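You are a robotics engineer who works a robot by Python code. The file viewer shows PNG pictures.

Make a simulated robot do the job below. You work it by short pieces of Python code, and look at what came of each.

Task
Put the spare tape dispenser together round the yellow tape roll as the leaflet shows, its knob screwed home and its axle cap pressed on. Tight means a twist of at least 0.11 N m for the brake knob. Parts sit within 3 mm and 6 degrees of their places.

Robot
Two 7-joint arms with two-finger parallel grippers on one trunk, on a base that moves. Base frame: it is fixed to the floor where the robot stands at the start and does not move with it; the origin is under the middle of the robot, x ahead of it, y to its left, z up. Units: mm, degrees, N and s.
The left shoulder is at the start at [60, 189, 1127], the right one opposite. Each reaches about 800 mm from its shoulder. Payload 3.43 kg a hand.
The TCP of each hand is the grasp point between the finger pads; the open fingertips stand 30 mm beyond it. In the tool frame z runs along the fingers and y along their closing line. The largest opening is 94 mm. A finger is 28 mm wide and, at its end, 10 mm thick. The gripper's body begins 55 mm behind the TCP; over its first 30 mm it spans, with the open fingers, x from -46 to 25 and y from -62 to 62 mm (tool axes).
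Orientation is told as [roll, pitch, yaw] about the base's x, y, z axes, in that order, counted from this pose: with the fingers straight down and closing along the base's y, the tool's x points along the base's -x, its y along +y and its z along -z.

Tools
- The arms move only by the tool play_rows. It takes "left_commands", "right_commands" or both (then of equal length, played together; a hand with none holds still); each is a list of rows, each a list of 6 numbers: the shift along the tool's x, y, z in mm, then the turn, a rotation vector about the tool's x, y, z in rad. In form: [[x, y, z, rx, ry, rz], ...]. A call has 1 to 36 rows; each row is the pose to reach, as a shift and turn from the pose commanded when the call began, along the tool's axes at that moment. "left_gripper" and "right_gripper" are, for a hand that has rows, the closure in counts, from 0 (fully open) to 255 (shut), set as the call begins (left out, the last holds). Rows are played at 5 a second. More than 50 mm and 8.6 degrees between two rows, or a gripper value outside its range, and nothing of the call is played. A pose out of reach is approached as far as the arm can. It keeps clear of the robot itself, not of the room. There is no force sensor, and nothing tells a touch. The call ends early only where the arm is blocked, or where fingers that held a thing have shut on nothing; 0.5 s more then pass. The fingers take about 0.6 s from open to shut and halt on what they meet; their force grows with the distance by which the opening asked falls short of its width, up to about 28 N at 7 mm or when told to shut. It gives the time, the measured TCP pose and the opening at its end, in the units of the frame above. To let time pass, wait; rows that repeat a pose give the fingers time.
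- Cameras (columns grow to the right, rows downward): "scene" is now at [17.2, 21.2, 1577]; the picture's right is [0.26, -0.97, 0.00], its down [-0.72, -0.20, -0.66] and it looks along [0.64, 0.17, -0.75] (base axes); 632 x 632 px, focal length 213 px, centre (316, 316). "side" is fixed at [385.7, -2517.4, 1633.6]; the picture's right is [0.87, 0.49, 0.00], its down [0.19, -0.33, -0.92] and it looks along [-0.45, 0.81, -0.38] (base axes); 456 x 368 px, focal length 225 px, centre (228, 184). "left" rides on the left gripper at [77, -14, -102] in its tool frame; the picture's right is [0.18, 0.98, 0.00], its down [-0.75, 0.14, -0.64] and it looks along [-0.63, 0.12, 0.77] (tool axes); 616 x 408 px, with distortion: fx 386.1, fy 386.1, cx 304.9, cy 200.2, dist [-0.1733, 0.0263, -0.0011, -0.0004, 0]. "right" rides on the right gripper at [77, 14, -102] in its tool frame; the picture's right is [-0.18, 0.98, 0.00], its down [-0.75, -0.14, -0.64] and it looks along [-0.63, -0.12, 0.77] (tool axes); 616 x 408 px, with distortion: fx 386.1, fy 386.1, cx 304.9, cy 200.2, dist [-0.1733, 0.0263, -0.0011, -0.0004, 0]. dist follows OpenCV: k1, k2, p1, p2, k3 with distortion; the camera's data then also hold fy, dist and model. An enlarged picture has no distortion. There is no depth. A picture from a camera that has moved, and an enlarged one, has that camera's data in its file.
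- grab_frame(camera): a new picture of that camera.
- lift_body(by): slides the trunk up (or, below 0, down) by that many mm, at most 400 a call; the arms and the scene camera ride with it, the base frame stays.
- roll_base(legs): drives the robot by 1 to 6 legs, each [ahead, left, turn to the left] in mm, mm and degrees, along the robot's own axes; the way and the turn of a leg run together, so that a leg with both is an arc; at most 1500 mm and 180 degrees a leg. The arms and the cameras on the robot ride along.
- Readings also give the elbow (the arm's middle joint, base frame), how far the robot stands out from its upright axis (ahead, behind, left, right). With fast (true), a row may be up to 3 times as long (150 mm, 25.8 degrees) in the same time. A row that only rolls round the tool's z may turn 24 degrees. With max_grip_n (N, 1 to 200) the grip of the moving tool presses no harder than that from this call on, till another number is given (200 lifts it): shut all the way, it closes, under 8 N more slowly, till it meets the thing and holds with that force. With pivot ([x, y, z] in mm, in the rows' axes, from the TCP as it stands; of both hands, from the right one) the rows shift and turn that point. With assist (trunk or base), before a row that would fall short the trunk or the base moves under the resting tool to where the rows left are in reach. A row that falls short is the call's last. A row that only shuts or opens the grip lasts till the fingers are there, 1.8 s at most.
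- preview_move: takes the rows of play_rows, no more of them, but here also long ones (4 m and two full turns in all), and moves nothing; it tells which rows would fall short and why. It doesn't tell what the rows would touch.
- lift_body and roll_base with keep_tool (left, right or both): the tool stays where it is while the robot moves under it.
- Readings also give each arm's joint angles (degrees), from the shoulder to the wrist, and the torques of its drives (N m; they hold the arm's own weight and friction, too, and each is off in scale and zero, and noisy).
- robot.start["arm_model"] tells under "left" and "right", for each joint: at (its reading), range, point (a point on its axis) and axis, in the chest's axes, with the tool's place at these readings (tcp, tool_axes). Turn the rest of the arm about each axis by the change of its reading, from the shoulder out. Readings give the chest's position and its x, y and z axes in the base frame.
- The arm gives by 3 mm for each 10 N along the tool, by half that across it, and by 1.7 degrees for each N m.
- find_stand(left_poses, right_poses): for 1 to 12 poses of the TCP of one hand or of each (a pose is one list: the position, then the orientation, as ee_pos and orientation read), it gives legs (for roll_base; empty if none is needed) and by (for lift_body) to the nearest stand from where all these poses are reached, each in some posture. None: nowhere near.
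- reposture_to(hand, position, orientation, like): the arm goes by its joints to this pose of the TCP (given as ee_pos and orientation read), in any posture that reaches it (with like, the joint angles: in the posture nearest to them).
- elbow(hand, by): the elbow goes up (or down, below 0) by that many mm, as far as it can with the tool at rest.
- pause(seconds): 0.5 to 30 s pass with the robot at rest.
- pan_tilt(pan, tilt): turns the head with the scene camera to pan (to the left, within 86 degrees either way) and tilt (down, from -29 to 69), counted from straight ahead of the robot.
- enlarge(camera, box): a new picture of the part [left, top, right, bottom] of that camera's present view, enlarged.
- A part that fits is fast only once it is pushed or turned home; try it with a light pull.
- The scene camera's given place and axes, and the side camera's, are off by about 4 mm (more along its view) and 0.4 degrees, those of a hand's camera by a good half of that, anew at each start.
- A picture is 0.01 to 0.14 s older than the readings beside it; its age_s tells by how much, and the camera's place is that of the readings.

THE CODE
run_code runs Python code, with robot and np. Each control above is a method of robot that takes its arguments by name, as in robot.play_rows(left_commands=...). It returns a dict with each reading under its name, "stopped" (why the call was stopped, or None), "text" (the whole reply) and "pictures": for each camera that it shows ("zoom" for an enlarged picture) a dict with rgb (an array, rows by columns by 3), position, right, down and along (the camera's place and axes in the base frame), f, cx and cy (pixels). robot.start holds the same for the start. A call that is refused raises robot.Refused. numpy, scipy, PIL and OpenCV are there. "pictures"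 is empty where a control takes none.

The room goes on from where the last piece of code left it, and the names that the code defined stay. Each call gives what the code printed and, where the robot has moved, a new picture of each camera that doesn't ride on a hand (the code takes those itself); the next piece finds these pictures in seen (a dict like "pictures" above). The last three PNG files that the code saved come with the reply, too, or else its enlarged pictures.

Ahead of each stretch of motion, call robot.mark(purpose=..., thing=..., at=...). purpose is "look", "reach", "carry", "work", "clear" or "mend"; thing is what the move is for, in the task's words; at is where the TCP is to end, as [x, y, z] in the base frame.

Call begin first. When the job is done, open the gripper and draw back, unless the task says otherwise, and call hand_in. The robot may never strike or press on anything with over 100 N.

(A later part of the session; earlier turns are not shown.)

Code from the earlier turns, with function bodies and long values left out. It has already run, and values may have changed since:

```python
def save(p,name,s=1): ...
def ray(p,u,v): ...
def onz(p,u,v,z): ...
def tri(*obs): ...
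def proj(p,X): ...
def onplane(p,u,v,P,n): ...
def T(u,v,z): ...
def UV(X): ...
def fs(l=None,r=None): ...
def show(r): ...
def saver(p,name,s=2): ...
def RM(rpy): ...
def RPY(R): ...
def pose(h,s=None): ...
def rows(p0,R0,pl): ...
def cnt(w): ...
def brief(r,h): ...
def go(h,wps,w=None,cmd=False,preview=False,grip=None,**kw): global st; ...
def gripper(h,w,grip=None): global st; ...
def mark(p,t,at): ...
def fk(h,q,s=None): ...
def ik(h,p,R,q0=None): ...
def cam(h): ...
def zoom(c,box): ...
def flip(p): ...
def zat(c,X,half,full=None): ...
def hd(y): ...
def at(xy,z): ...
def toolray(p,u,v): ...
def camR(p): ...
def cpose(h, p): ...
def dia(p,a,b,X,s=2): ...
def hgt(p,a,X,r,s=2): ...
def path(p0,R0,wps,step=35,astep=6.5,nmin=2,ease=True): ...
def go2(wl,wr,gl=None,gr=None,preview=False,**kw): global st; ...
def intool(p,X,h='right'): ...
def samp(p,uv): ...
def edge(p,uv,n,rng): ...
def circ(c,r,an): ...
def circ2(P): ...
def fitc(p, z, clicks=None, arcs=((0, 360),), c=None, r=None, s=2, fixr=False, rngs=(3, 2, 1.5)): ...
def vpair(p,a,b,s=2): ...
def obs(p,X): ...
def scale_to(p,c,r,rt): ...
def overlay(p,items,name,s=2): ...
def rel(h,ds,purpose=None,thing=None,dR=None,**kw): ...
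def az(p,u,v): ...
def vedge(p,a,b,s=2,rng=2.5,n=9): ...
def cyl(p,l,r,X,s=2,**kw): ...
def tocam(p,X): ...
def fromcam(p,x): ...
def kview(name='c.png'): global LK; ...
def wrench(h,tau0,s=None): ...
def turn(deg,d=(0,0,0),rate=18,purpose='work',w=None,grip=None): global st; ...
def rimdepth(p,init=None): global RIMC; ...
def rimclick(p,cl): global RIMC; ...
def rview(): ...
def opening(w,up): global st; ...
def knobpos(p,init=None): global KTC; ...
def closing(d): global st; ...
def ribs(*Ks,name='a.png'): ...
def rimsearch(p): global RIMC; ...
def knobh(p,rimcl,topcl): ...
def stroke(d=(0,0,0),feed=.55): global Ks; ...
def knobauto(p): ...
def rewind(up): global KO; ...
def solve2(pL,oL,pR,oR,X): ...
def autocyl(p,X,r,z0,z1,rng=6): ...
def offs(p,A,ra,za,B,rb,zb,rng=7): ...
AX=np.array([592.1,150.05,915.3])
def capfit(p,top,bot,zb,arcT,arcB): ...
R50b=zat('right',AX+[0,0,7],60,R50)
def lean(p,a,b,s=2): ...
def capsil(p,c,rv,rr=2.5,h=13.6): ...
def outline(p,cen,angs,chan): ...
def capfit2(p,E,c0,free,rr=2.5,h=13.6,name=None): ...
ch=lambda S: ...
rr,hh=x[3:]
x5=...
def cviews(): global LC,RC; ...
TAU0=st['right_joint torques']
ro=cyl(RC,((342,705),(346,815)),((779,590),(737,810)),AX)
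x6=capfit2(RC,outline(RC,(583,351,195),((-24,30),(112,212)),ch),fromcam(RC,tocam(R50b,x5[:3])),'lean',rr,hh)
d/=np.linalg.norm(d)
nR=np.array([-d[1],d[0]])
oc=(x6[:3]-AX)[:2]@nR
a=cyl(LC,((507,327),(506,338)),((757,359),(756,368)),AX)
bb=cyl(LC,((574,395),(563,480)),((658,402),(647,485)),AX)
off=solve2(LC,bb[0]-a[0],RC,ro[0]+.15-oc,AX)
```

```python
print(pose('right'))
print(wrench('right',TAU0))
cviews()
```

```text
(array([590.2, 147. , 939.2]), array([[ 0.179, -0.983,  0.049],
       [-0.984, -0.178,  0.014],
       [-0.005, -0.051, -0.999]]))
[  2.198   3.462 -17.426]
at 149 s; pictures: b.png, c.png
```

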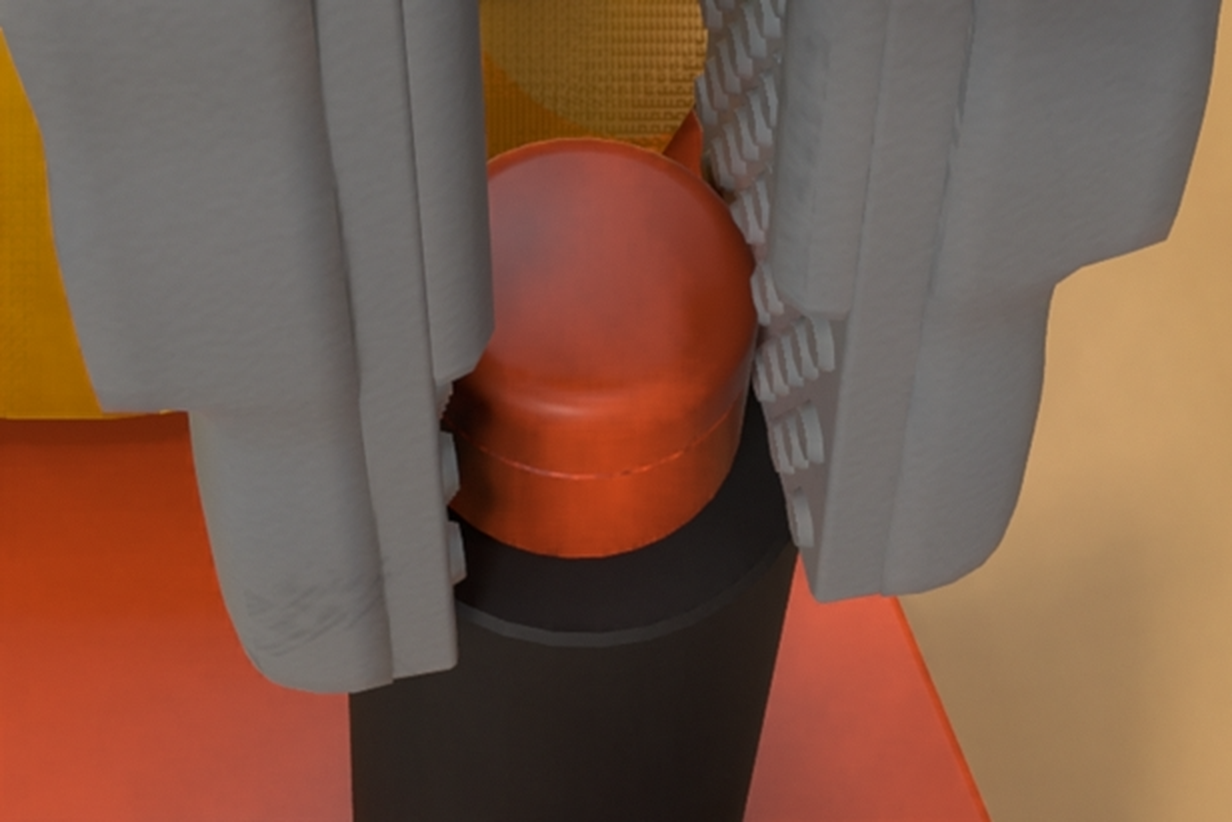

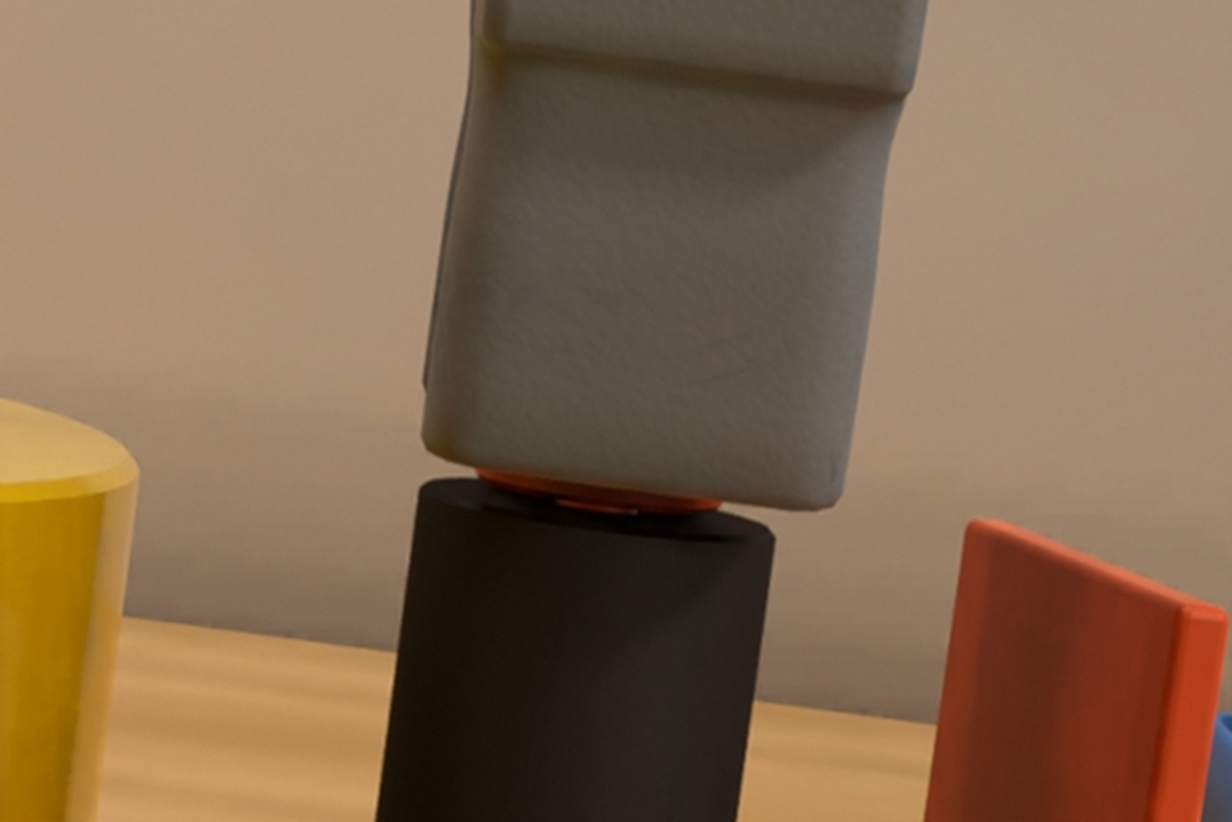

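```python
LC17=LC;RC17=RC
rel('right',[[0,0,-4]],'work','axle cap',step=2.0)
print(wrench('right',TAU0))
cviews()
```

```text
right stop None t 149.7 pos [590.1, 147.0, 939.0] ori [-3.1, -0.4, 100.2] w 16.6 
   q [28.6, 28.2, 32.6, 76.1, -0.8, 40.0, -72.3] tau [0.13, -2.97, -2.03, -0.54, 0.01, -0.71, -0.1] chest [-1.5, -1.0, 1129.5]
[  3.943   2.001 -25.338]
at 150 s; pictures: scene, side, b.png, c.png
```

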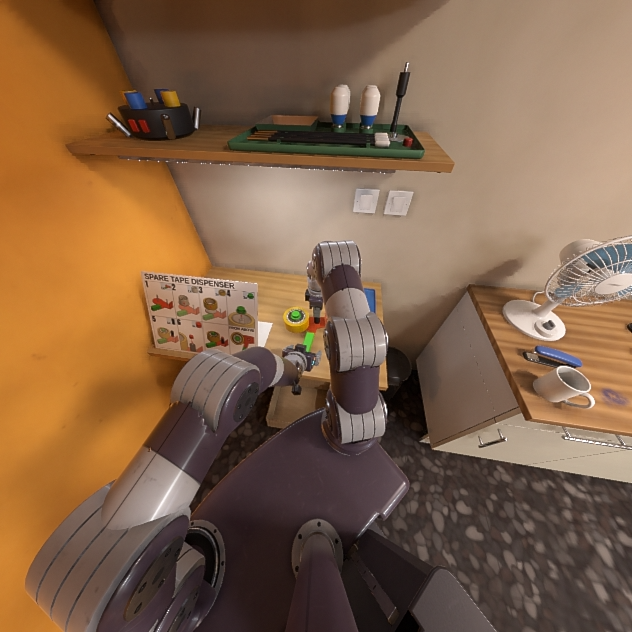

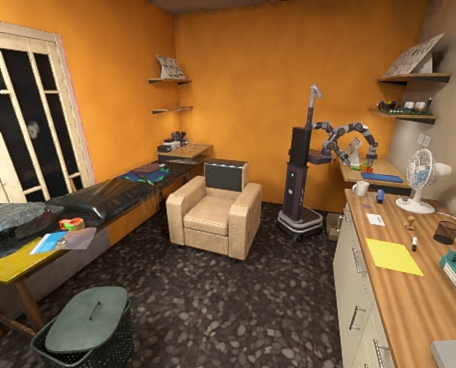

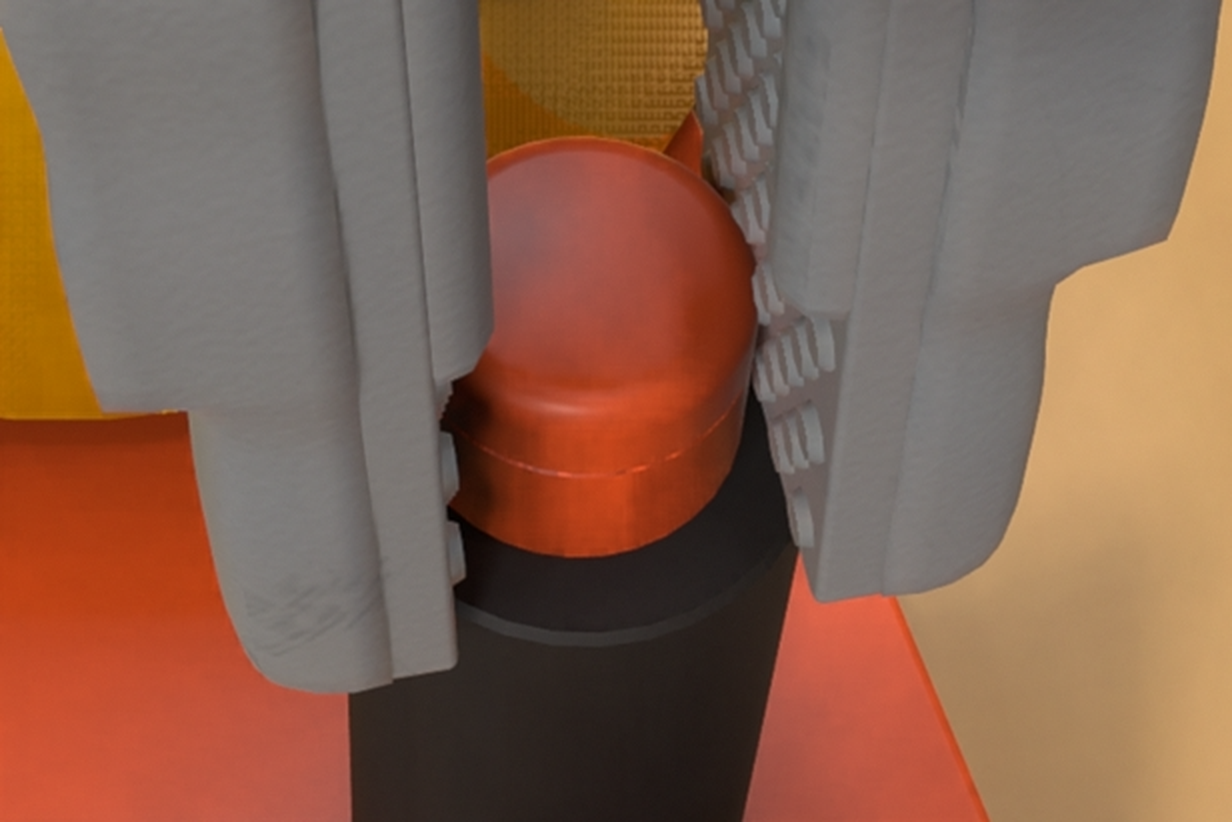

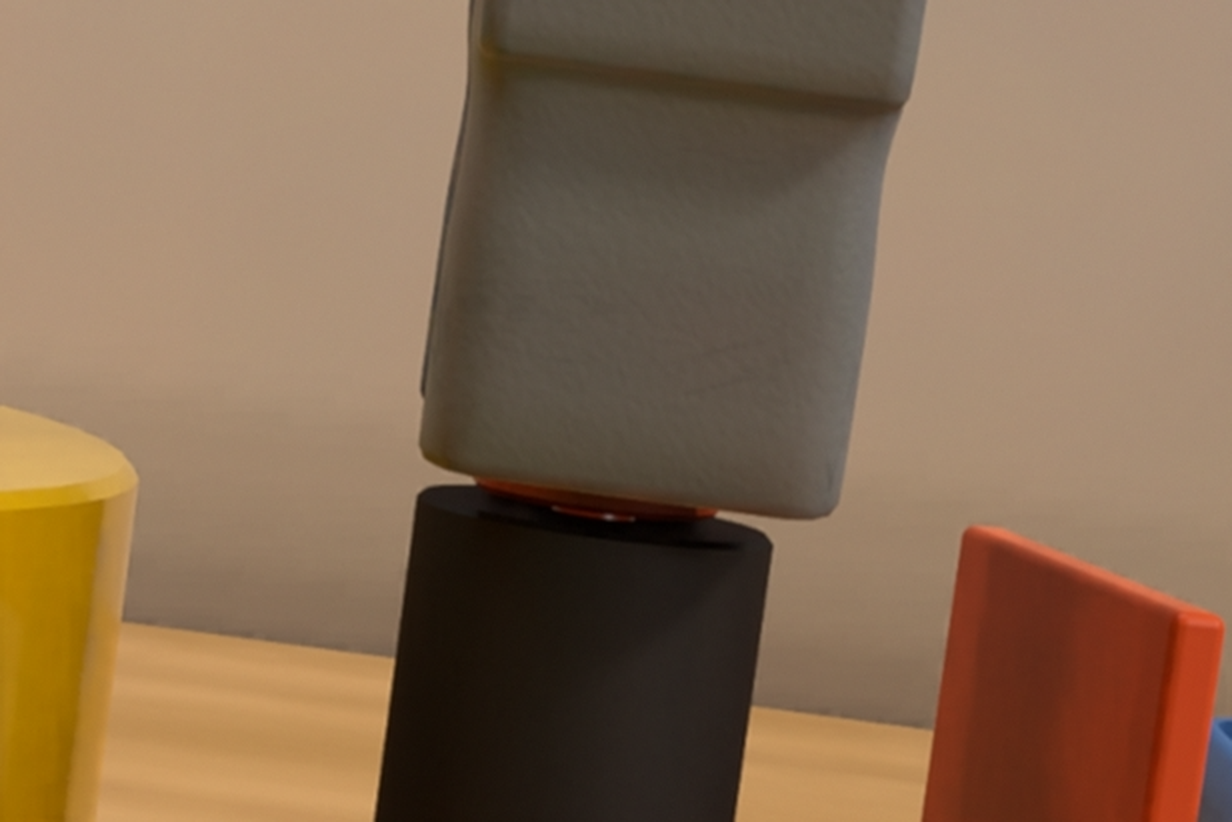

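```python
LC25=LC;RC25=RC
rel('right',[[0,0,16.5]],'work','axle cap',step=3.0)
print(wrench('right',TAU0))
cviews()
```

```text
right stop None t 151.5 pos [590.7, 149.1, 942.1] ori [-3.0, 0.2, 100.1] w 16.5 
   q [28.1, 27.1, 32.6, 77.0, -1.8, 40.4, -71.2] tau [0.02, -14.72, -11.38, -5.25, -0.04, 0.05, -0.06] chest [1.8, 0.9, 1130.4]
[-0.191 -0.13   3.745]
at 152 s; pictures: scene, side, b.png, c.png
```

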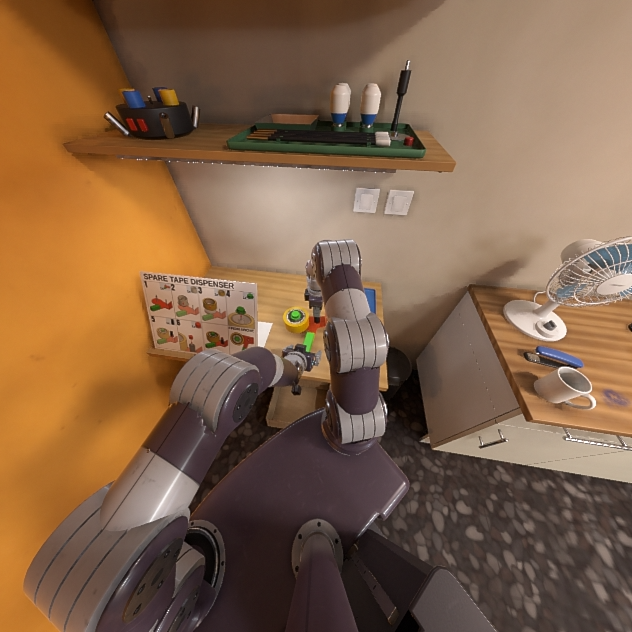

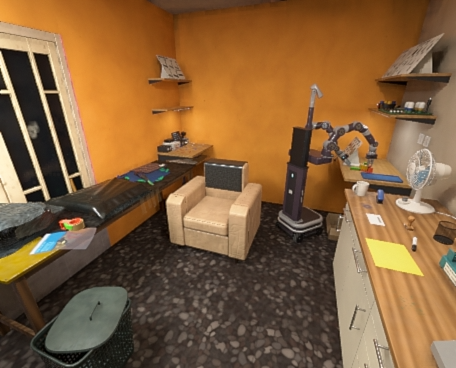

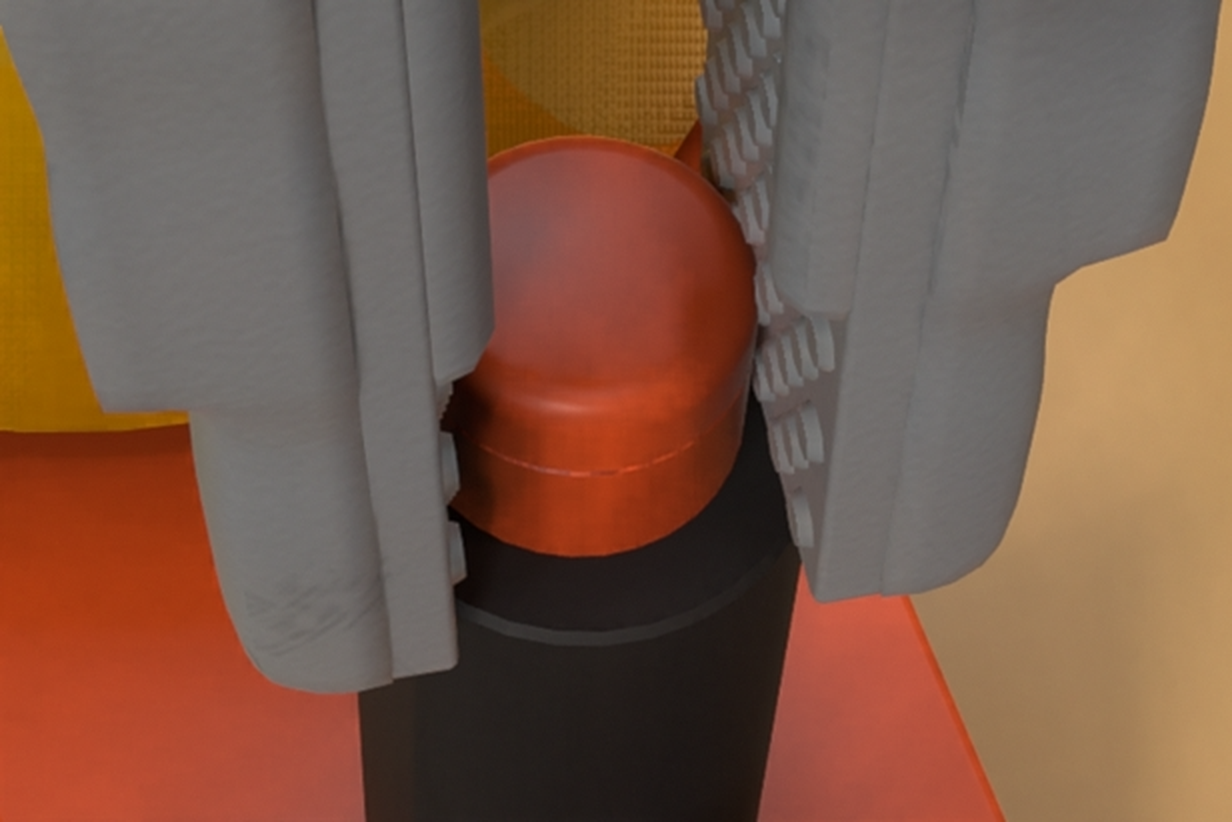

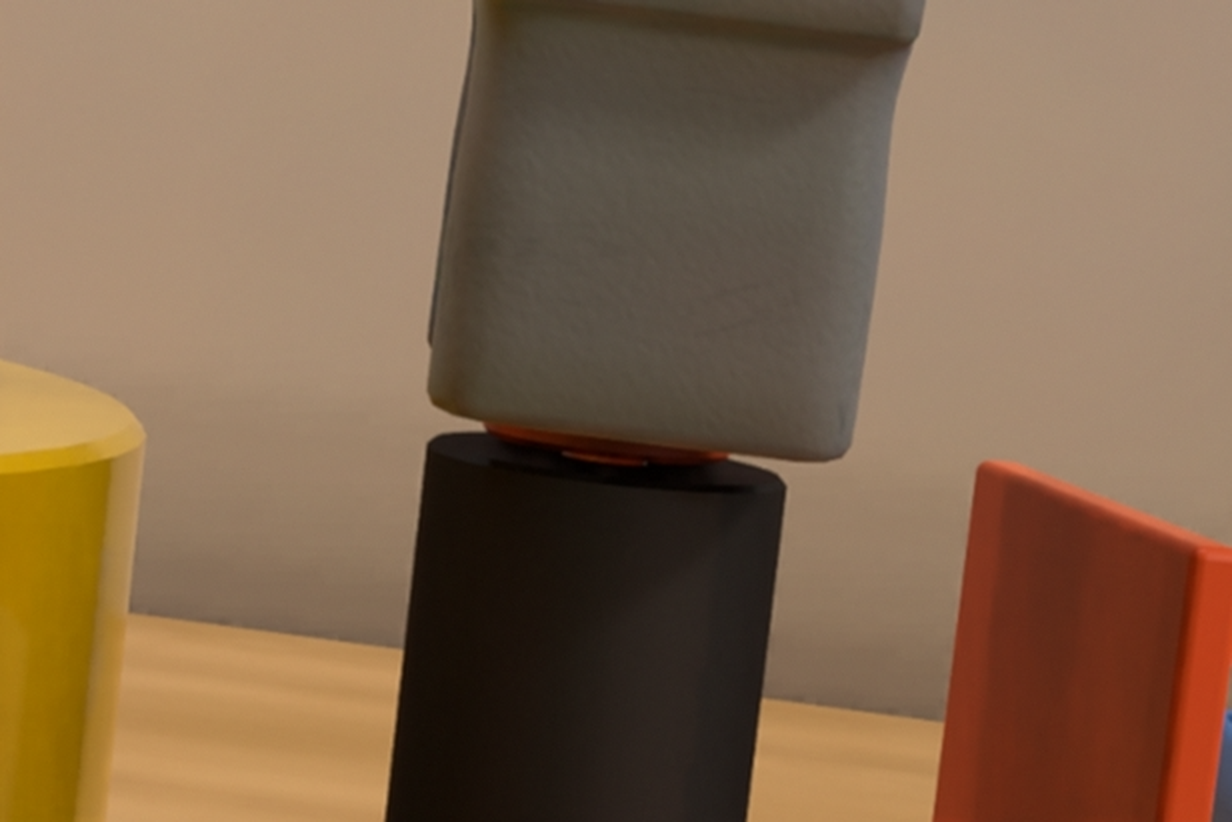

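```python
rel('right',[[0,0,-4.5]],'work','axle cap',step=2.5)
print(wrench('right',TAU0))
pr,Rr=pose('right');pl_,Rl=pose('left')
print(UV(pr),UV(pl_))
ER=T(560,0,1020);EL=T(370,70,985)
mark('clear','axle cap',ER)
gripper('right',36)
WR=[(pr+[0,0,45],Rr),(ER,Rr)]
WL=[(EL,Rl)]
_=go2(WL,WR,preview=True,step=18)
cviews()
```

```text
right stop None t 152.8 pos [591.7, 148.0, 938.6] ori [-2.9, 0.1, 100.2] w 16.5 
   q [28.3, 27.6, 32.7, 76.7, -1.4, 40.1, -71.6] tau [-0.96, -13.91, -9.84, -4.03, 0.06, 0.04, -0.01] chest [1.8, 0.5, 1130.5]
[-0.87   0.654 -0.035]
[607.567  53.616 938.6  ] [410.668  71.032 920.4  ]
right stop None t 153.3 pos [591.9, 148.2, 938.4] ori [-2.8, -0.1, 100.2] w 36.6 
   q [28.3, 27.8, 32.6, 76.6, -1.3, 40.3, -71.7] tau [-0.29, -14.02, -9.98, -4.07, -0.12, -0.05, -0.01] chest [1.5, 0.8, 1130.4]
9 every row is in reach
at 153 s; pictures: scene, side, b.png, c.png
```

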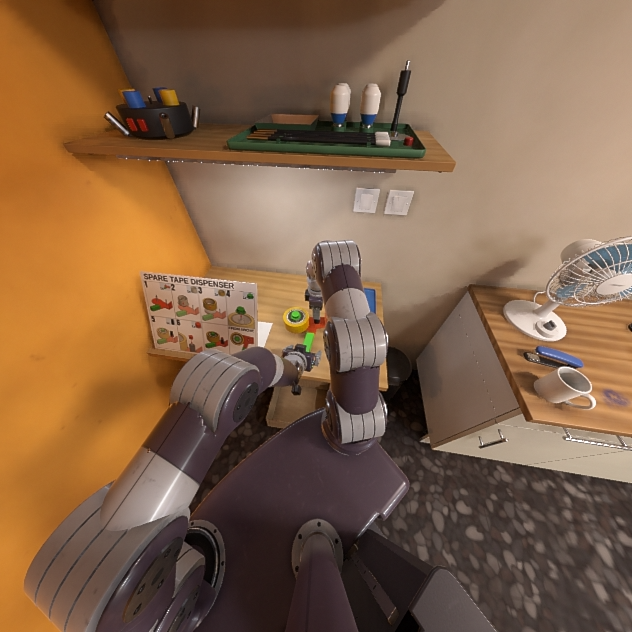

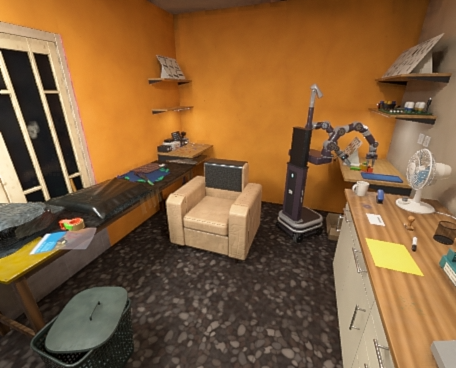

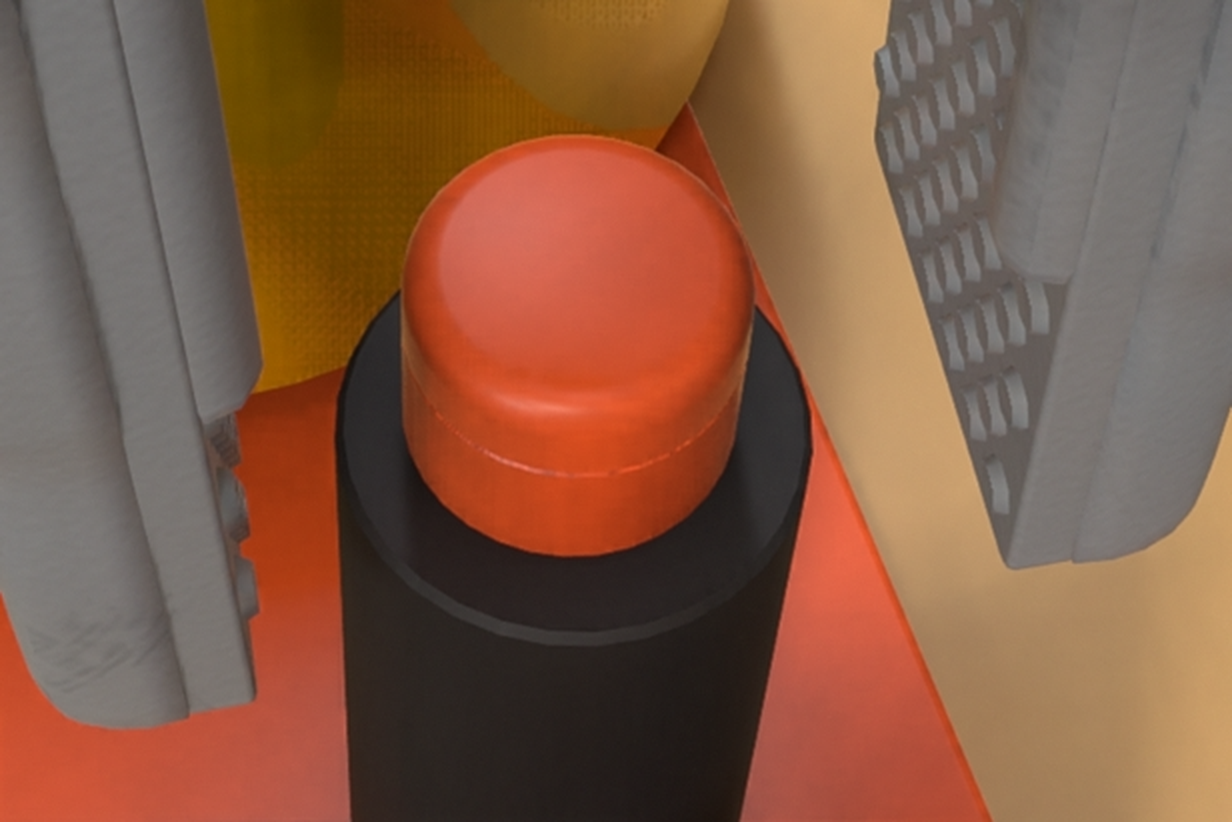

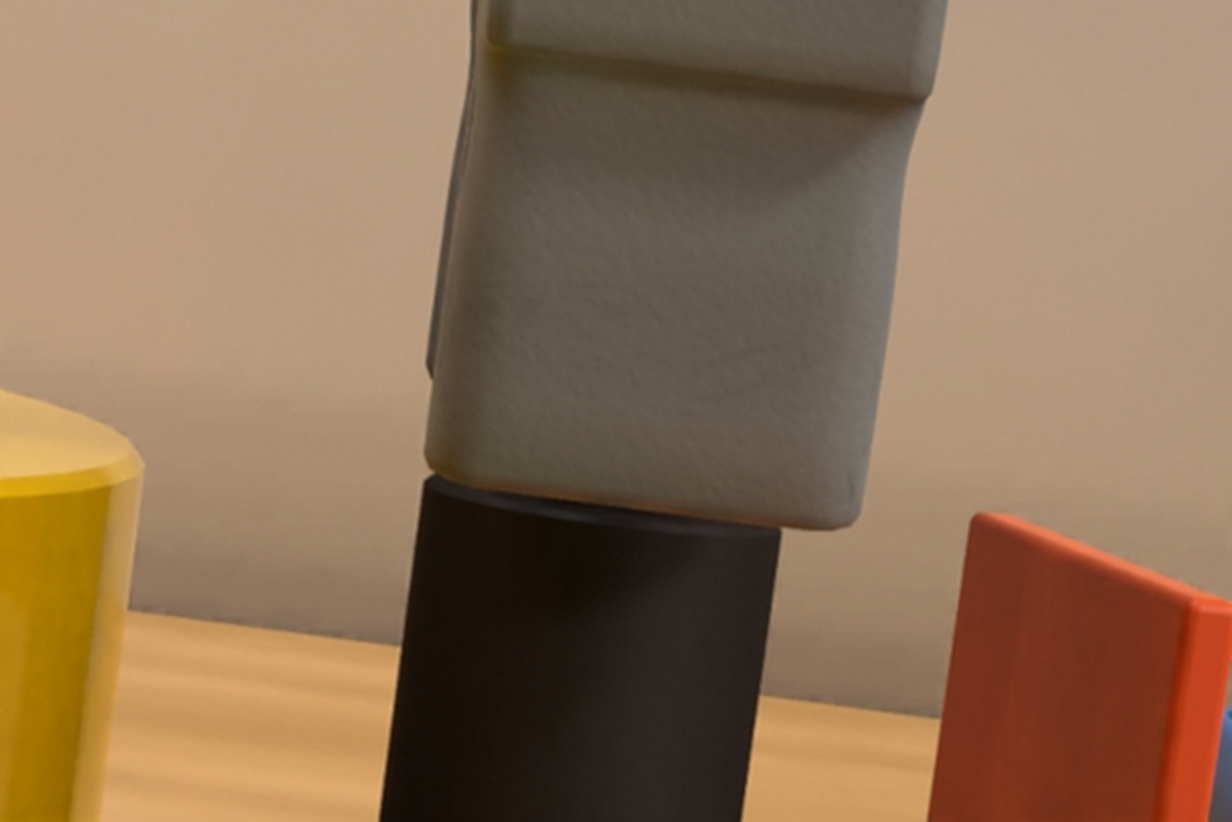

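```python
ER=T(555,-20,1003);EL=T(365,75,965)
WR=[(pr+[0,0,40],Rr),(ER,Rr)]
WL=[(EL,Rl)]
mark('clear','tape dispenser',ER)
go2(WL,WR,gr=60,step=18)
save(cam('left'),'a.png',2)
save(cam('right'),'b.png',2)
save(zoom('scene',[130,240,390,400]),'c.png',2)
```

```text
left stop None t 155.8 pos [349.9, 130.0, 965.1] ori [0.1, -45.1, 4.4] w 94.1 
   q [-62.3, 11.7, 44.9, 99.1, 21.4, -21.8, -12.2] tau [-0.55, -10.66, -9.4, -4.13, -0.02, -0.86, 0.02] chest [0.8, 0.1, 1128.9]
right stop None t 155.8 pos [551.5, 67.8, 1003.2] ori [-2.9, 0.2, 100.1] w 59.5 
   q [36.4, 8.2, 34.5, 93.2, -1.1, 41.1, -80.0] tau [-0.56, -9.84, -9.7, -4.74, -0.12, 0.11, 0.0] chest [0.8, 0.1, 1128.9]
at 156 s; pictures: scene, side, a.png, b.png, c.png
```

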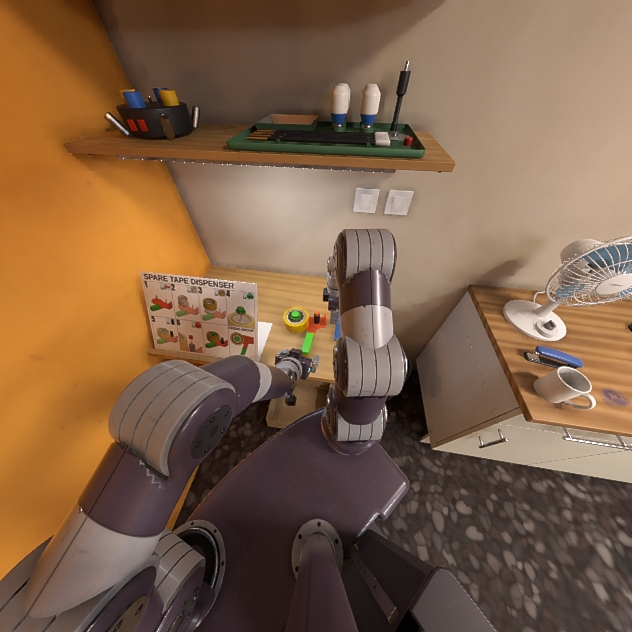

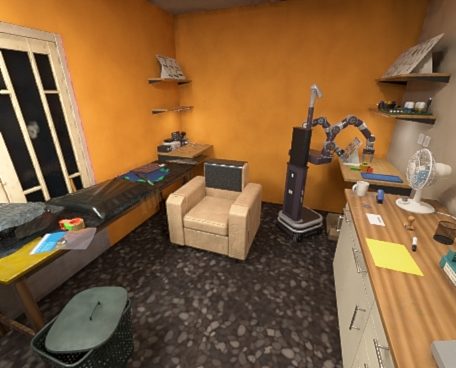

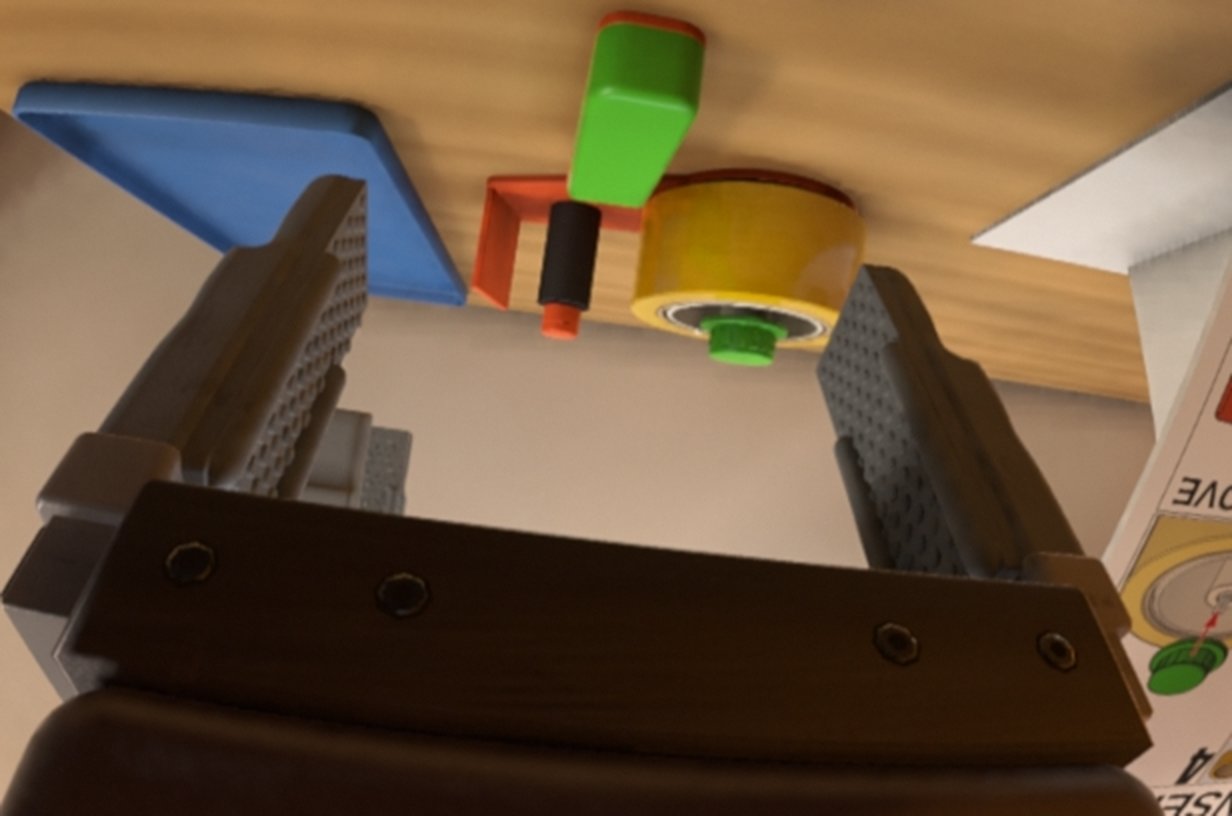

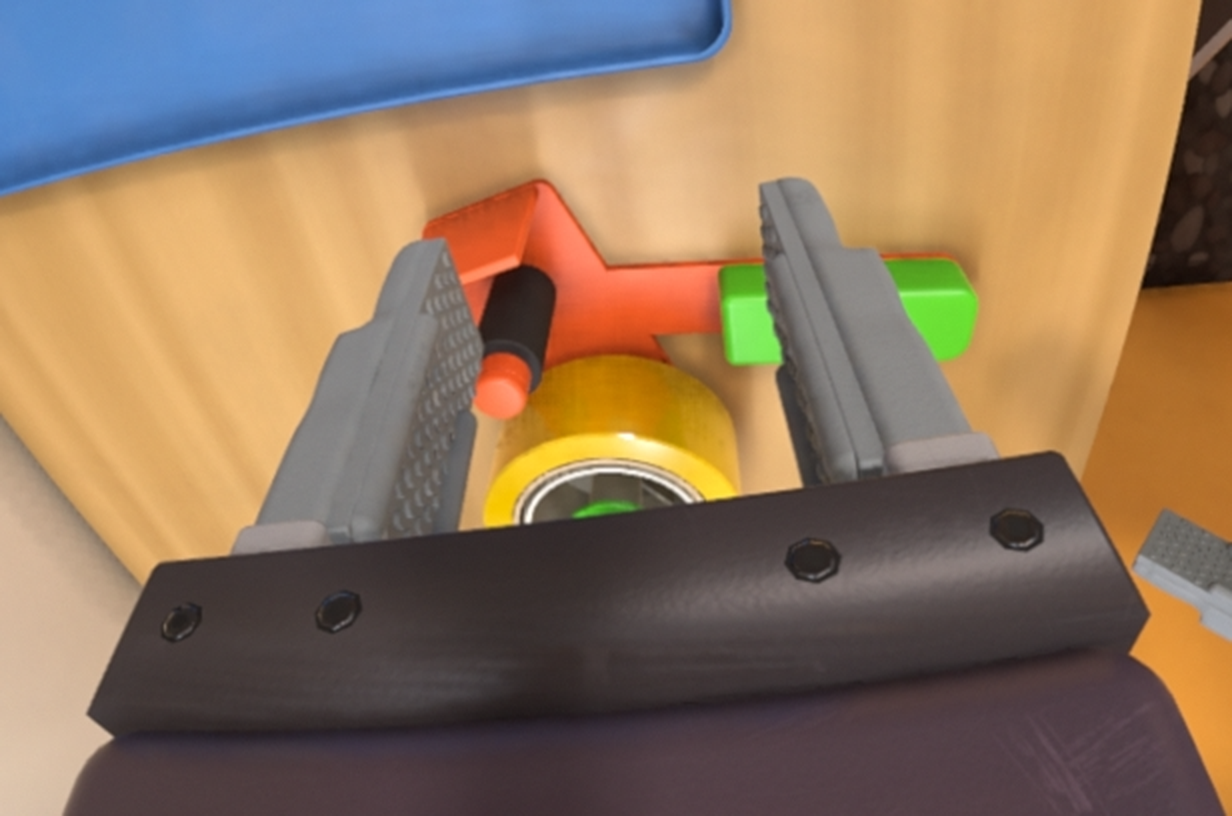

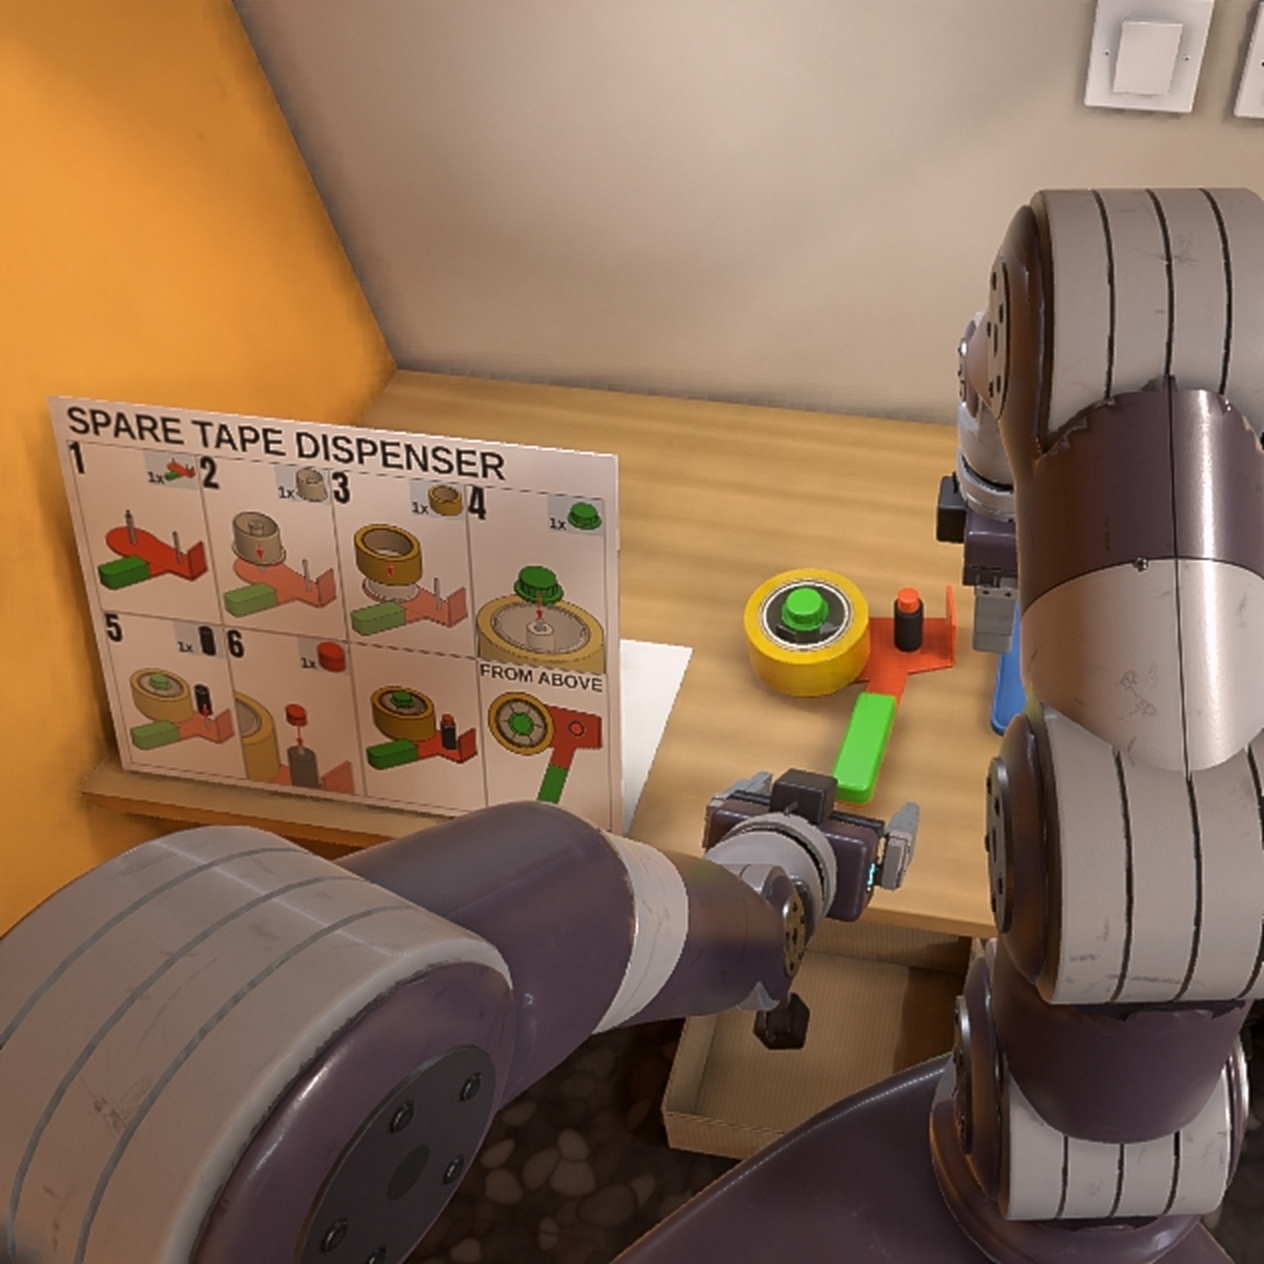

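```python
saver(zoom('left',[225,60,445,206]),'a.png')
save(zoom('scene',[195,290,335,370]),'b.png',2)
save(robot.start['pictures']['scene'],'c.png',1)
```

```text
at 156 s; pictures: a.png, b.png, c.png
```

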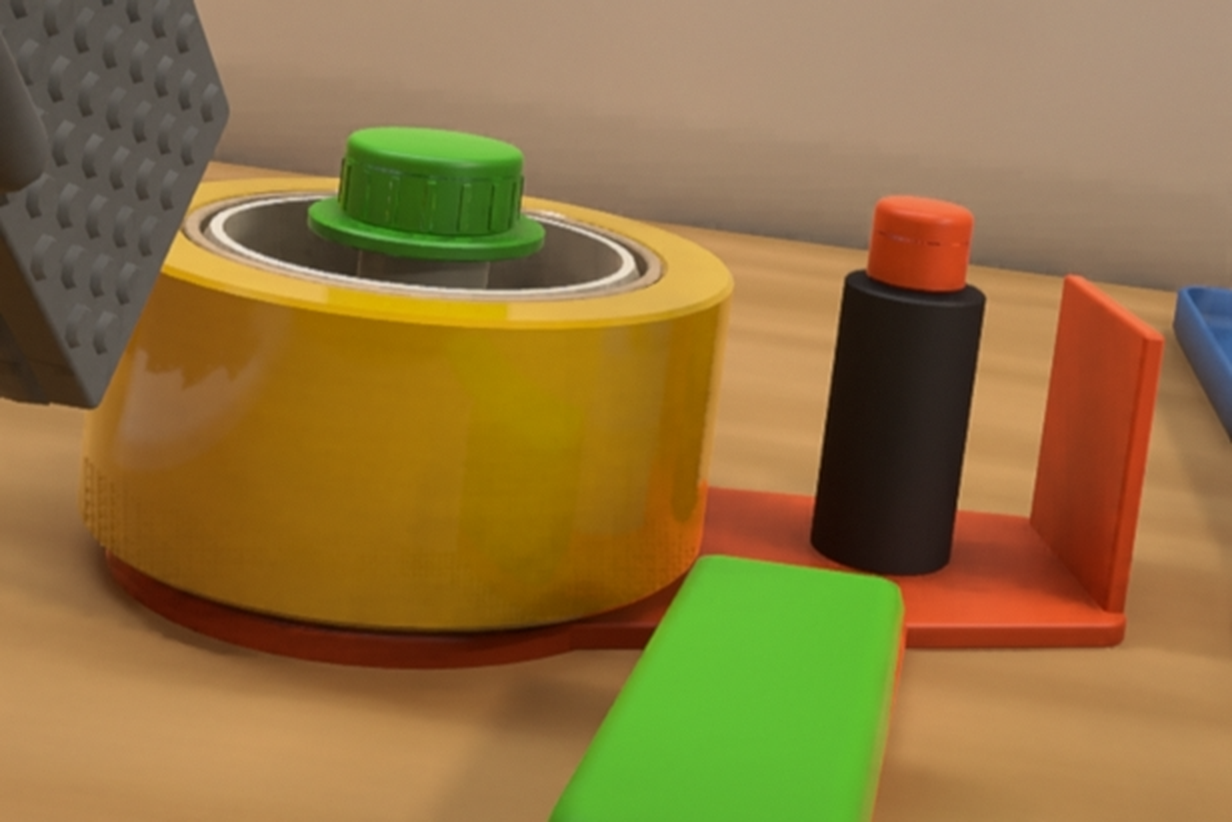

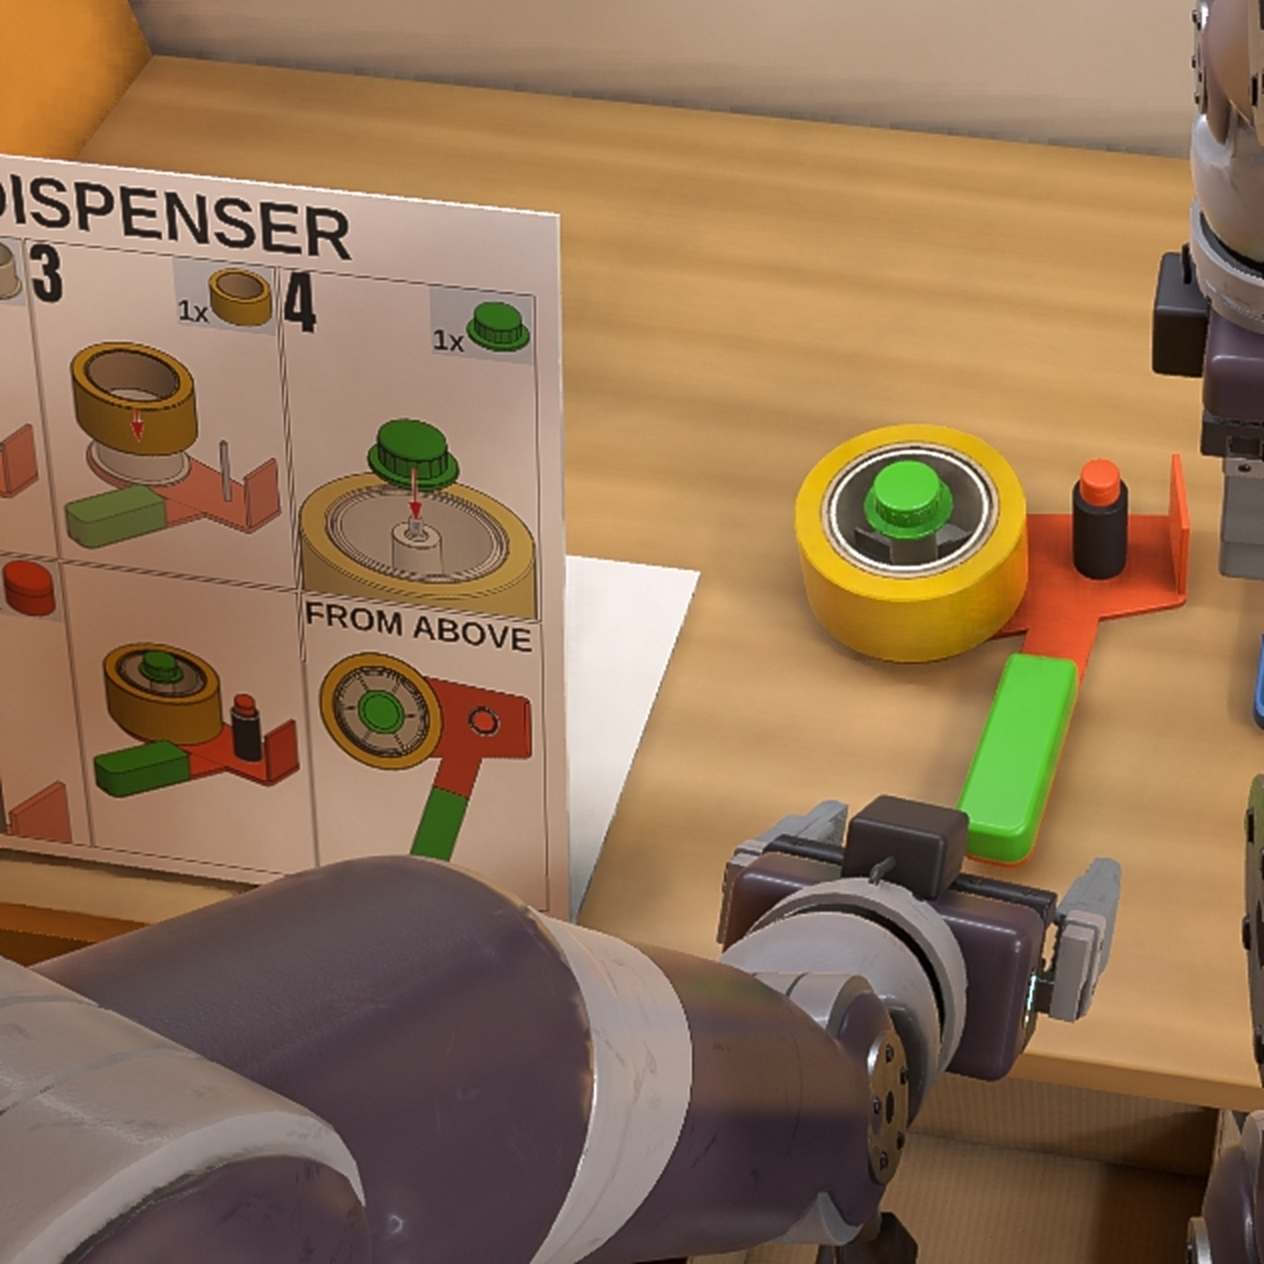

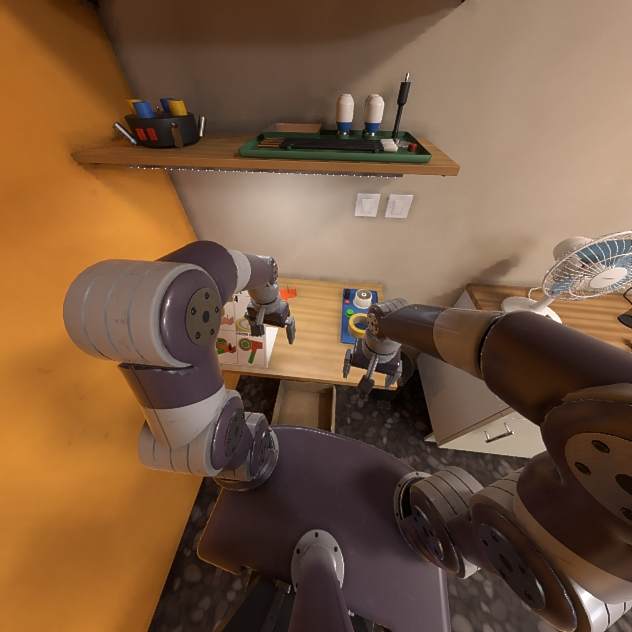

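Request:
hand_in()

```text
Handed in.
```

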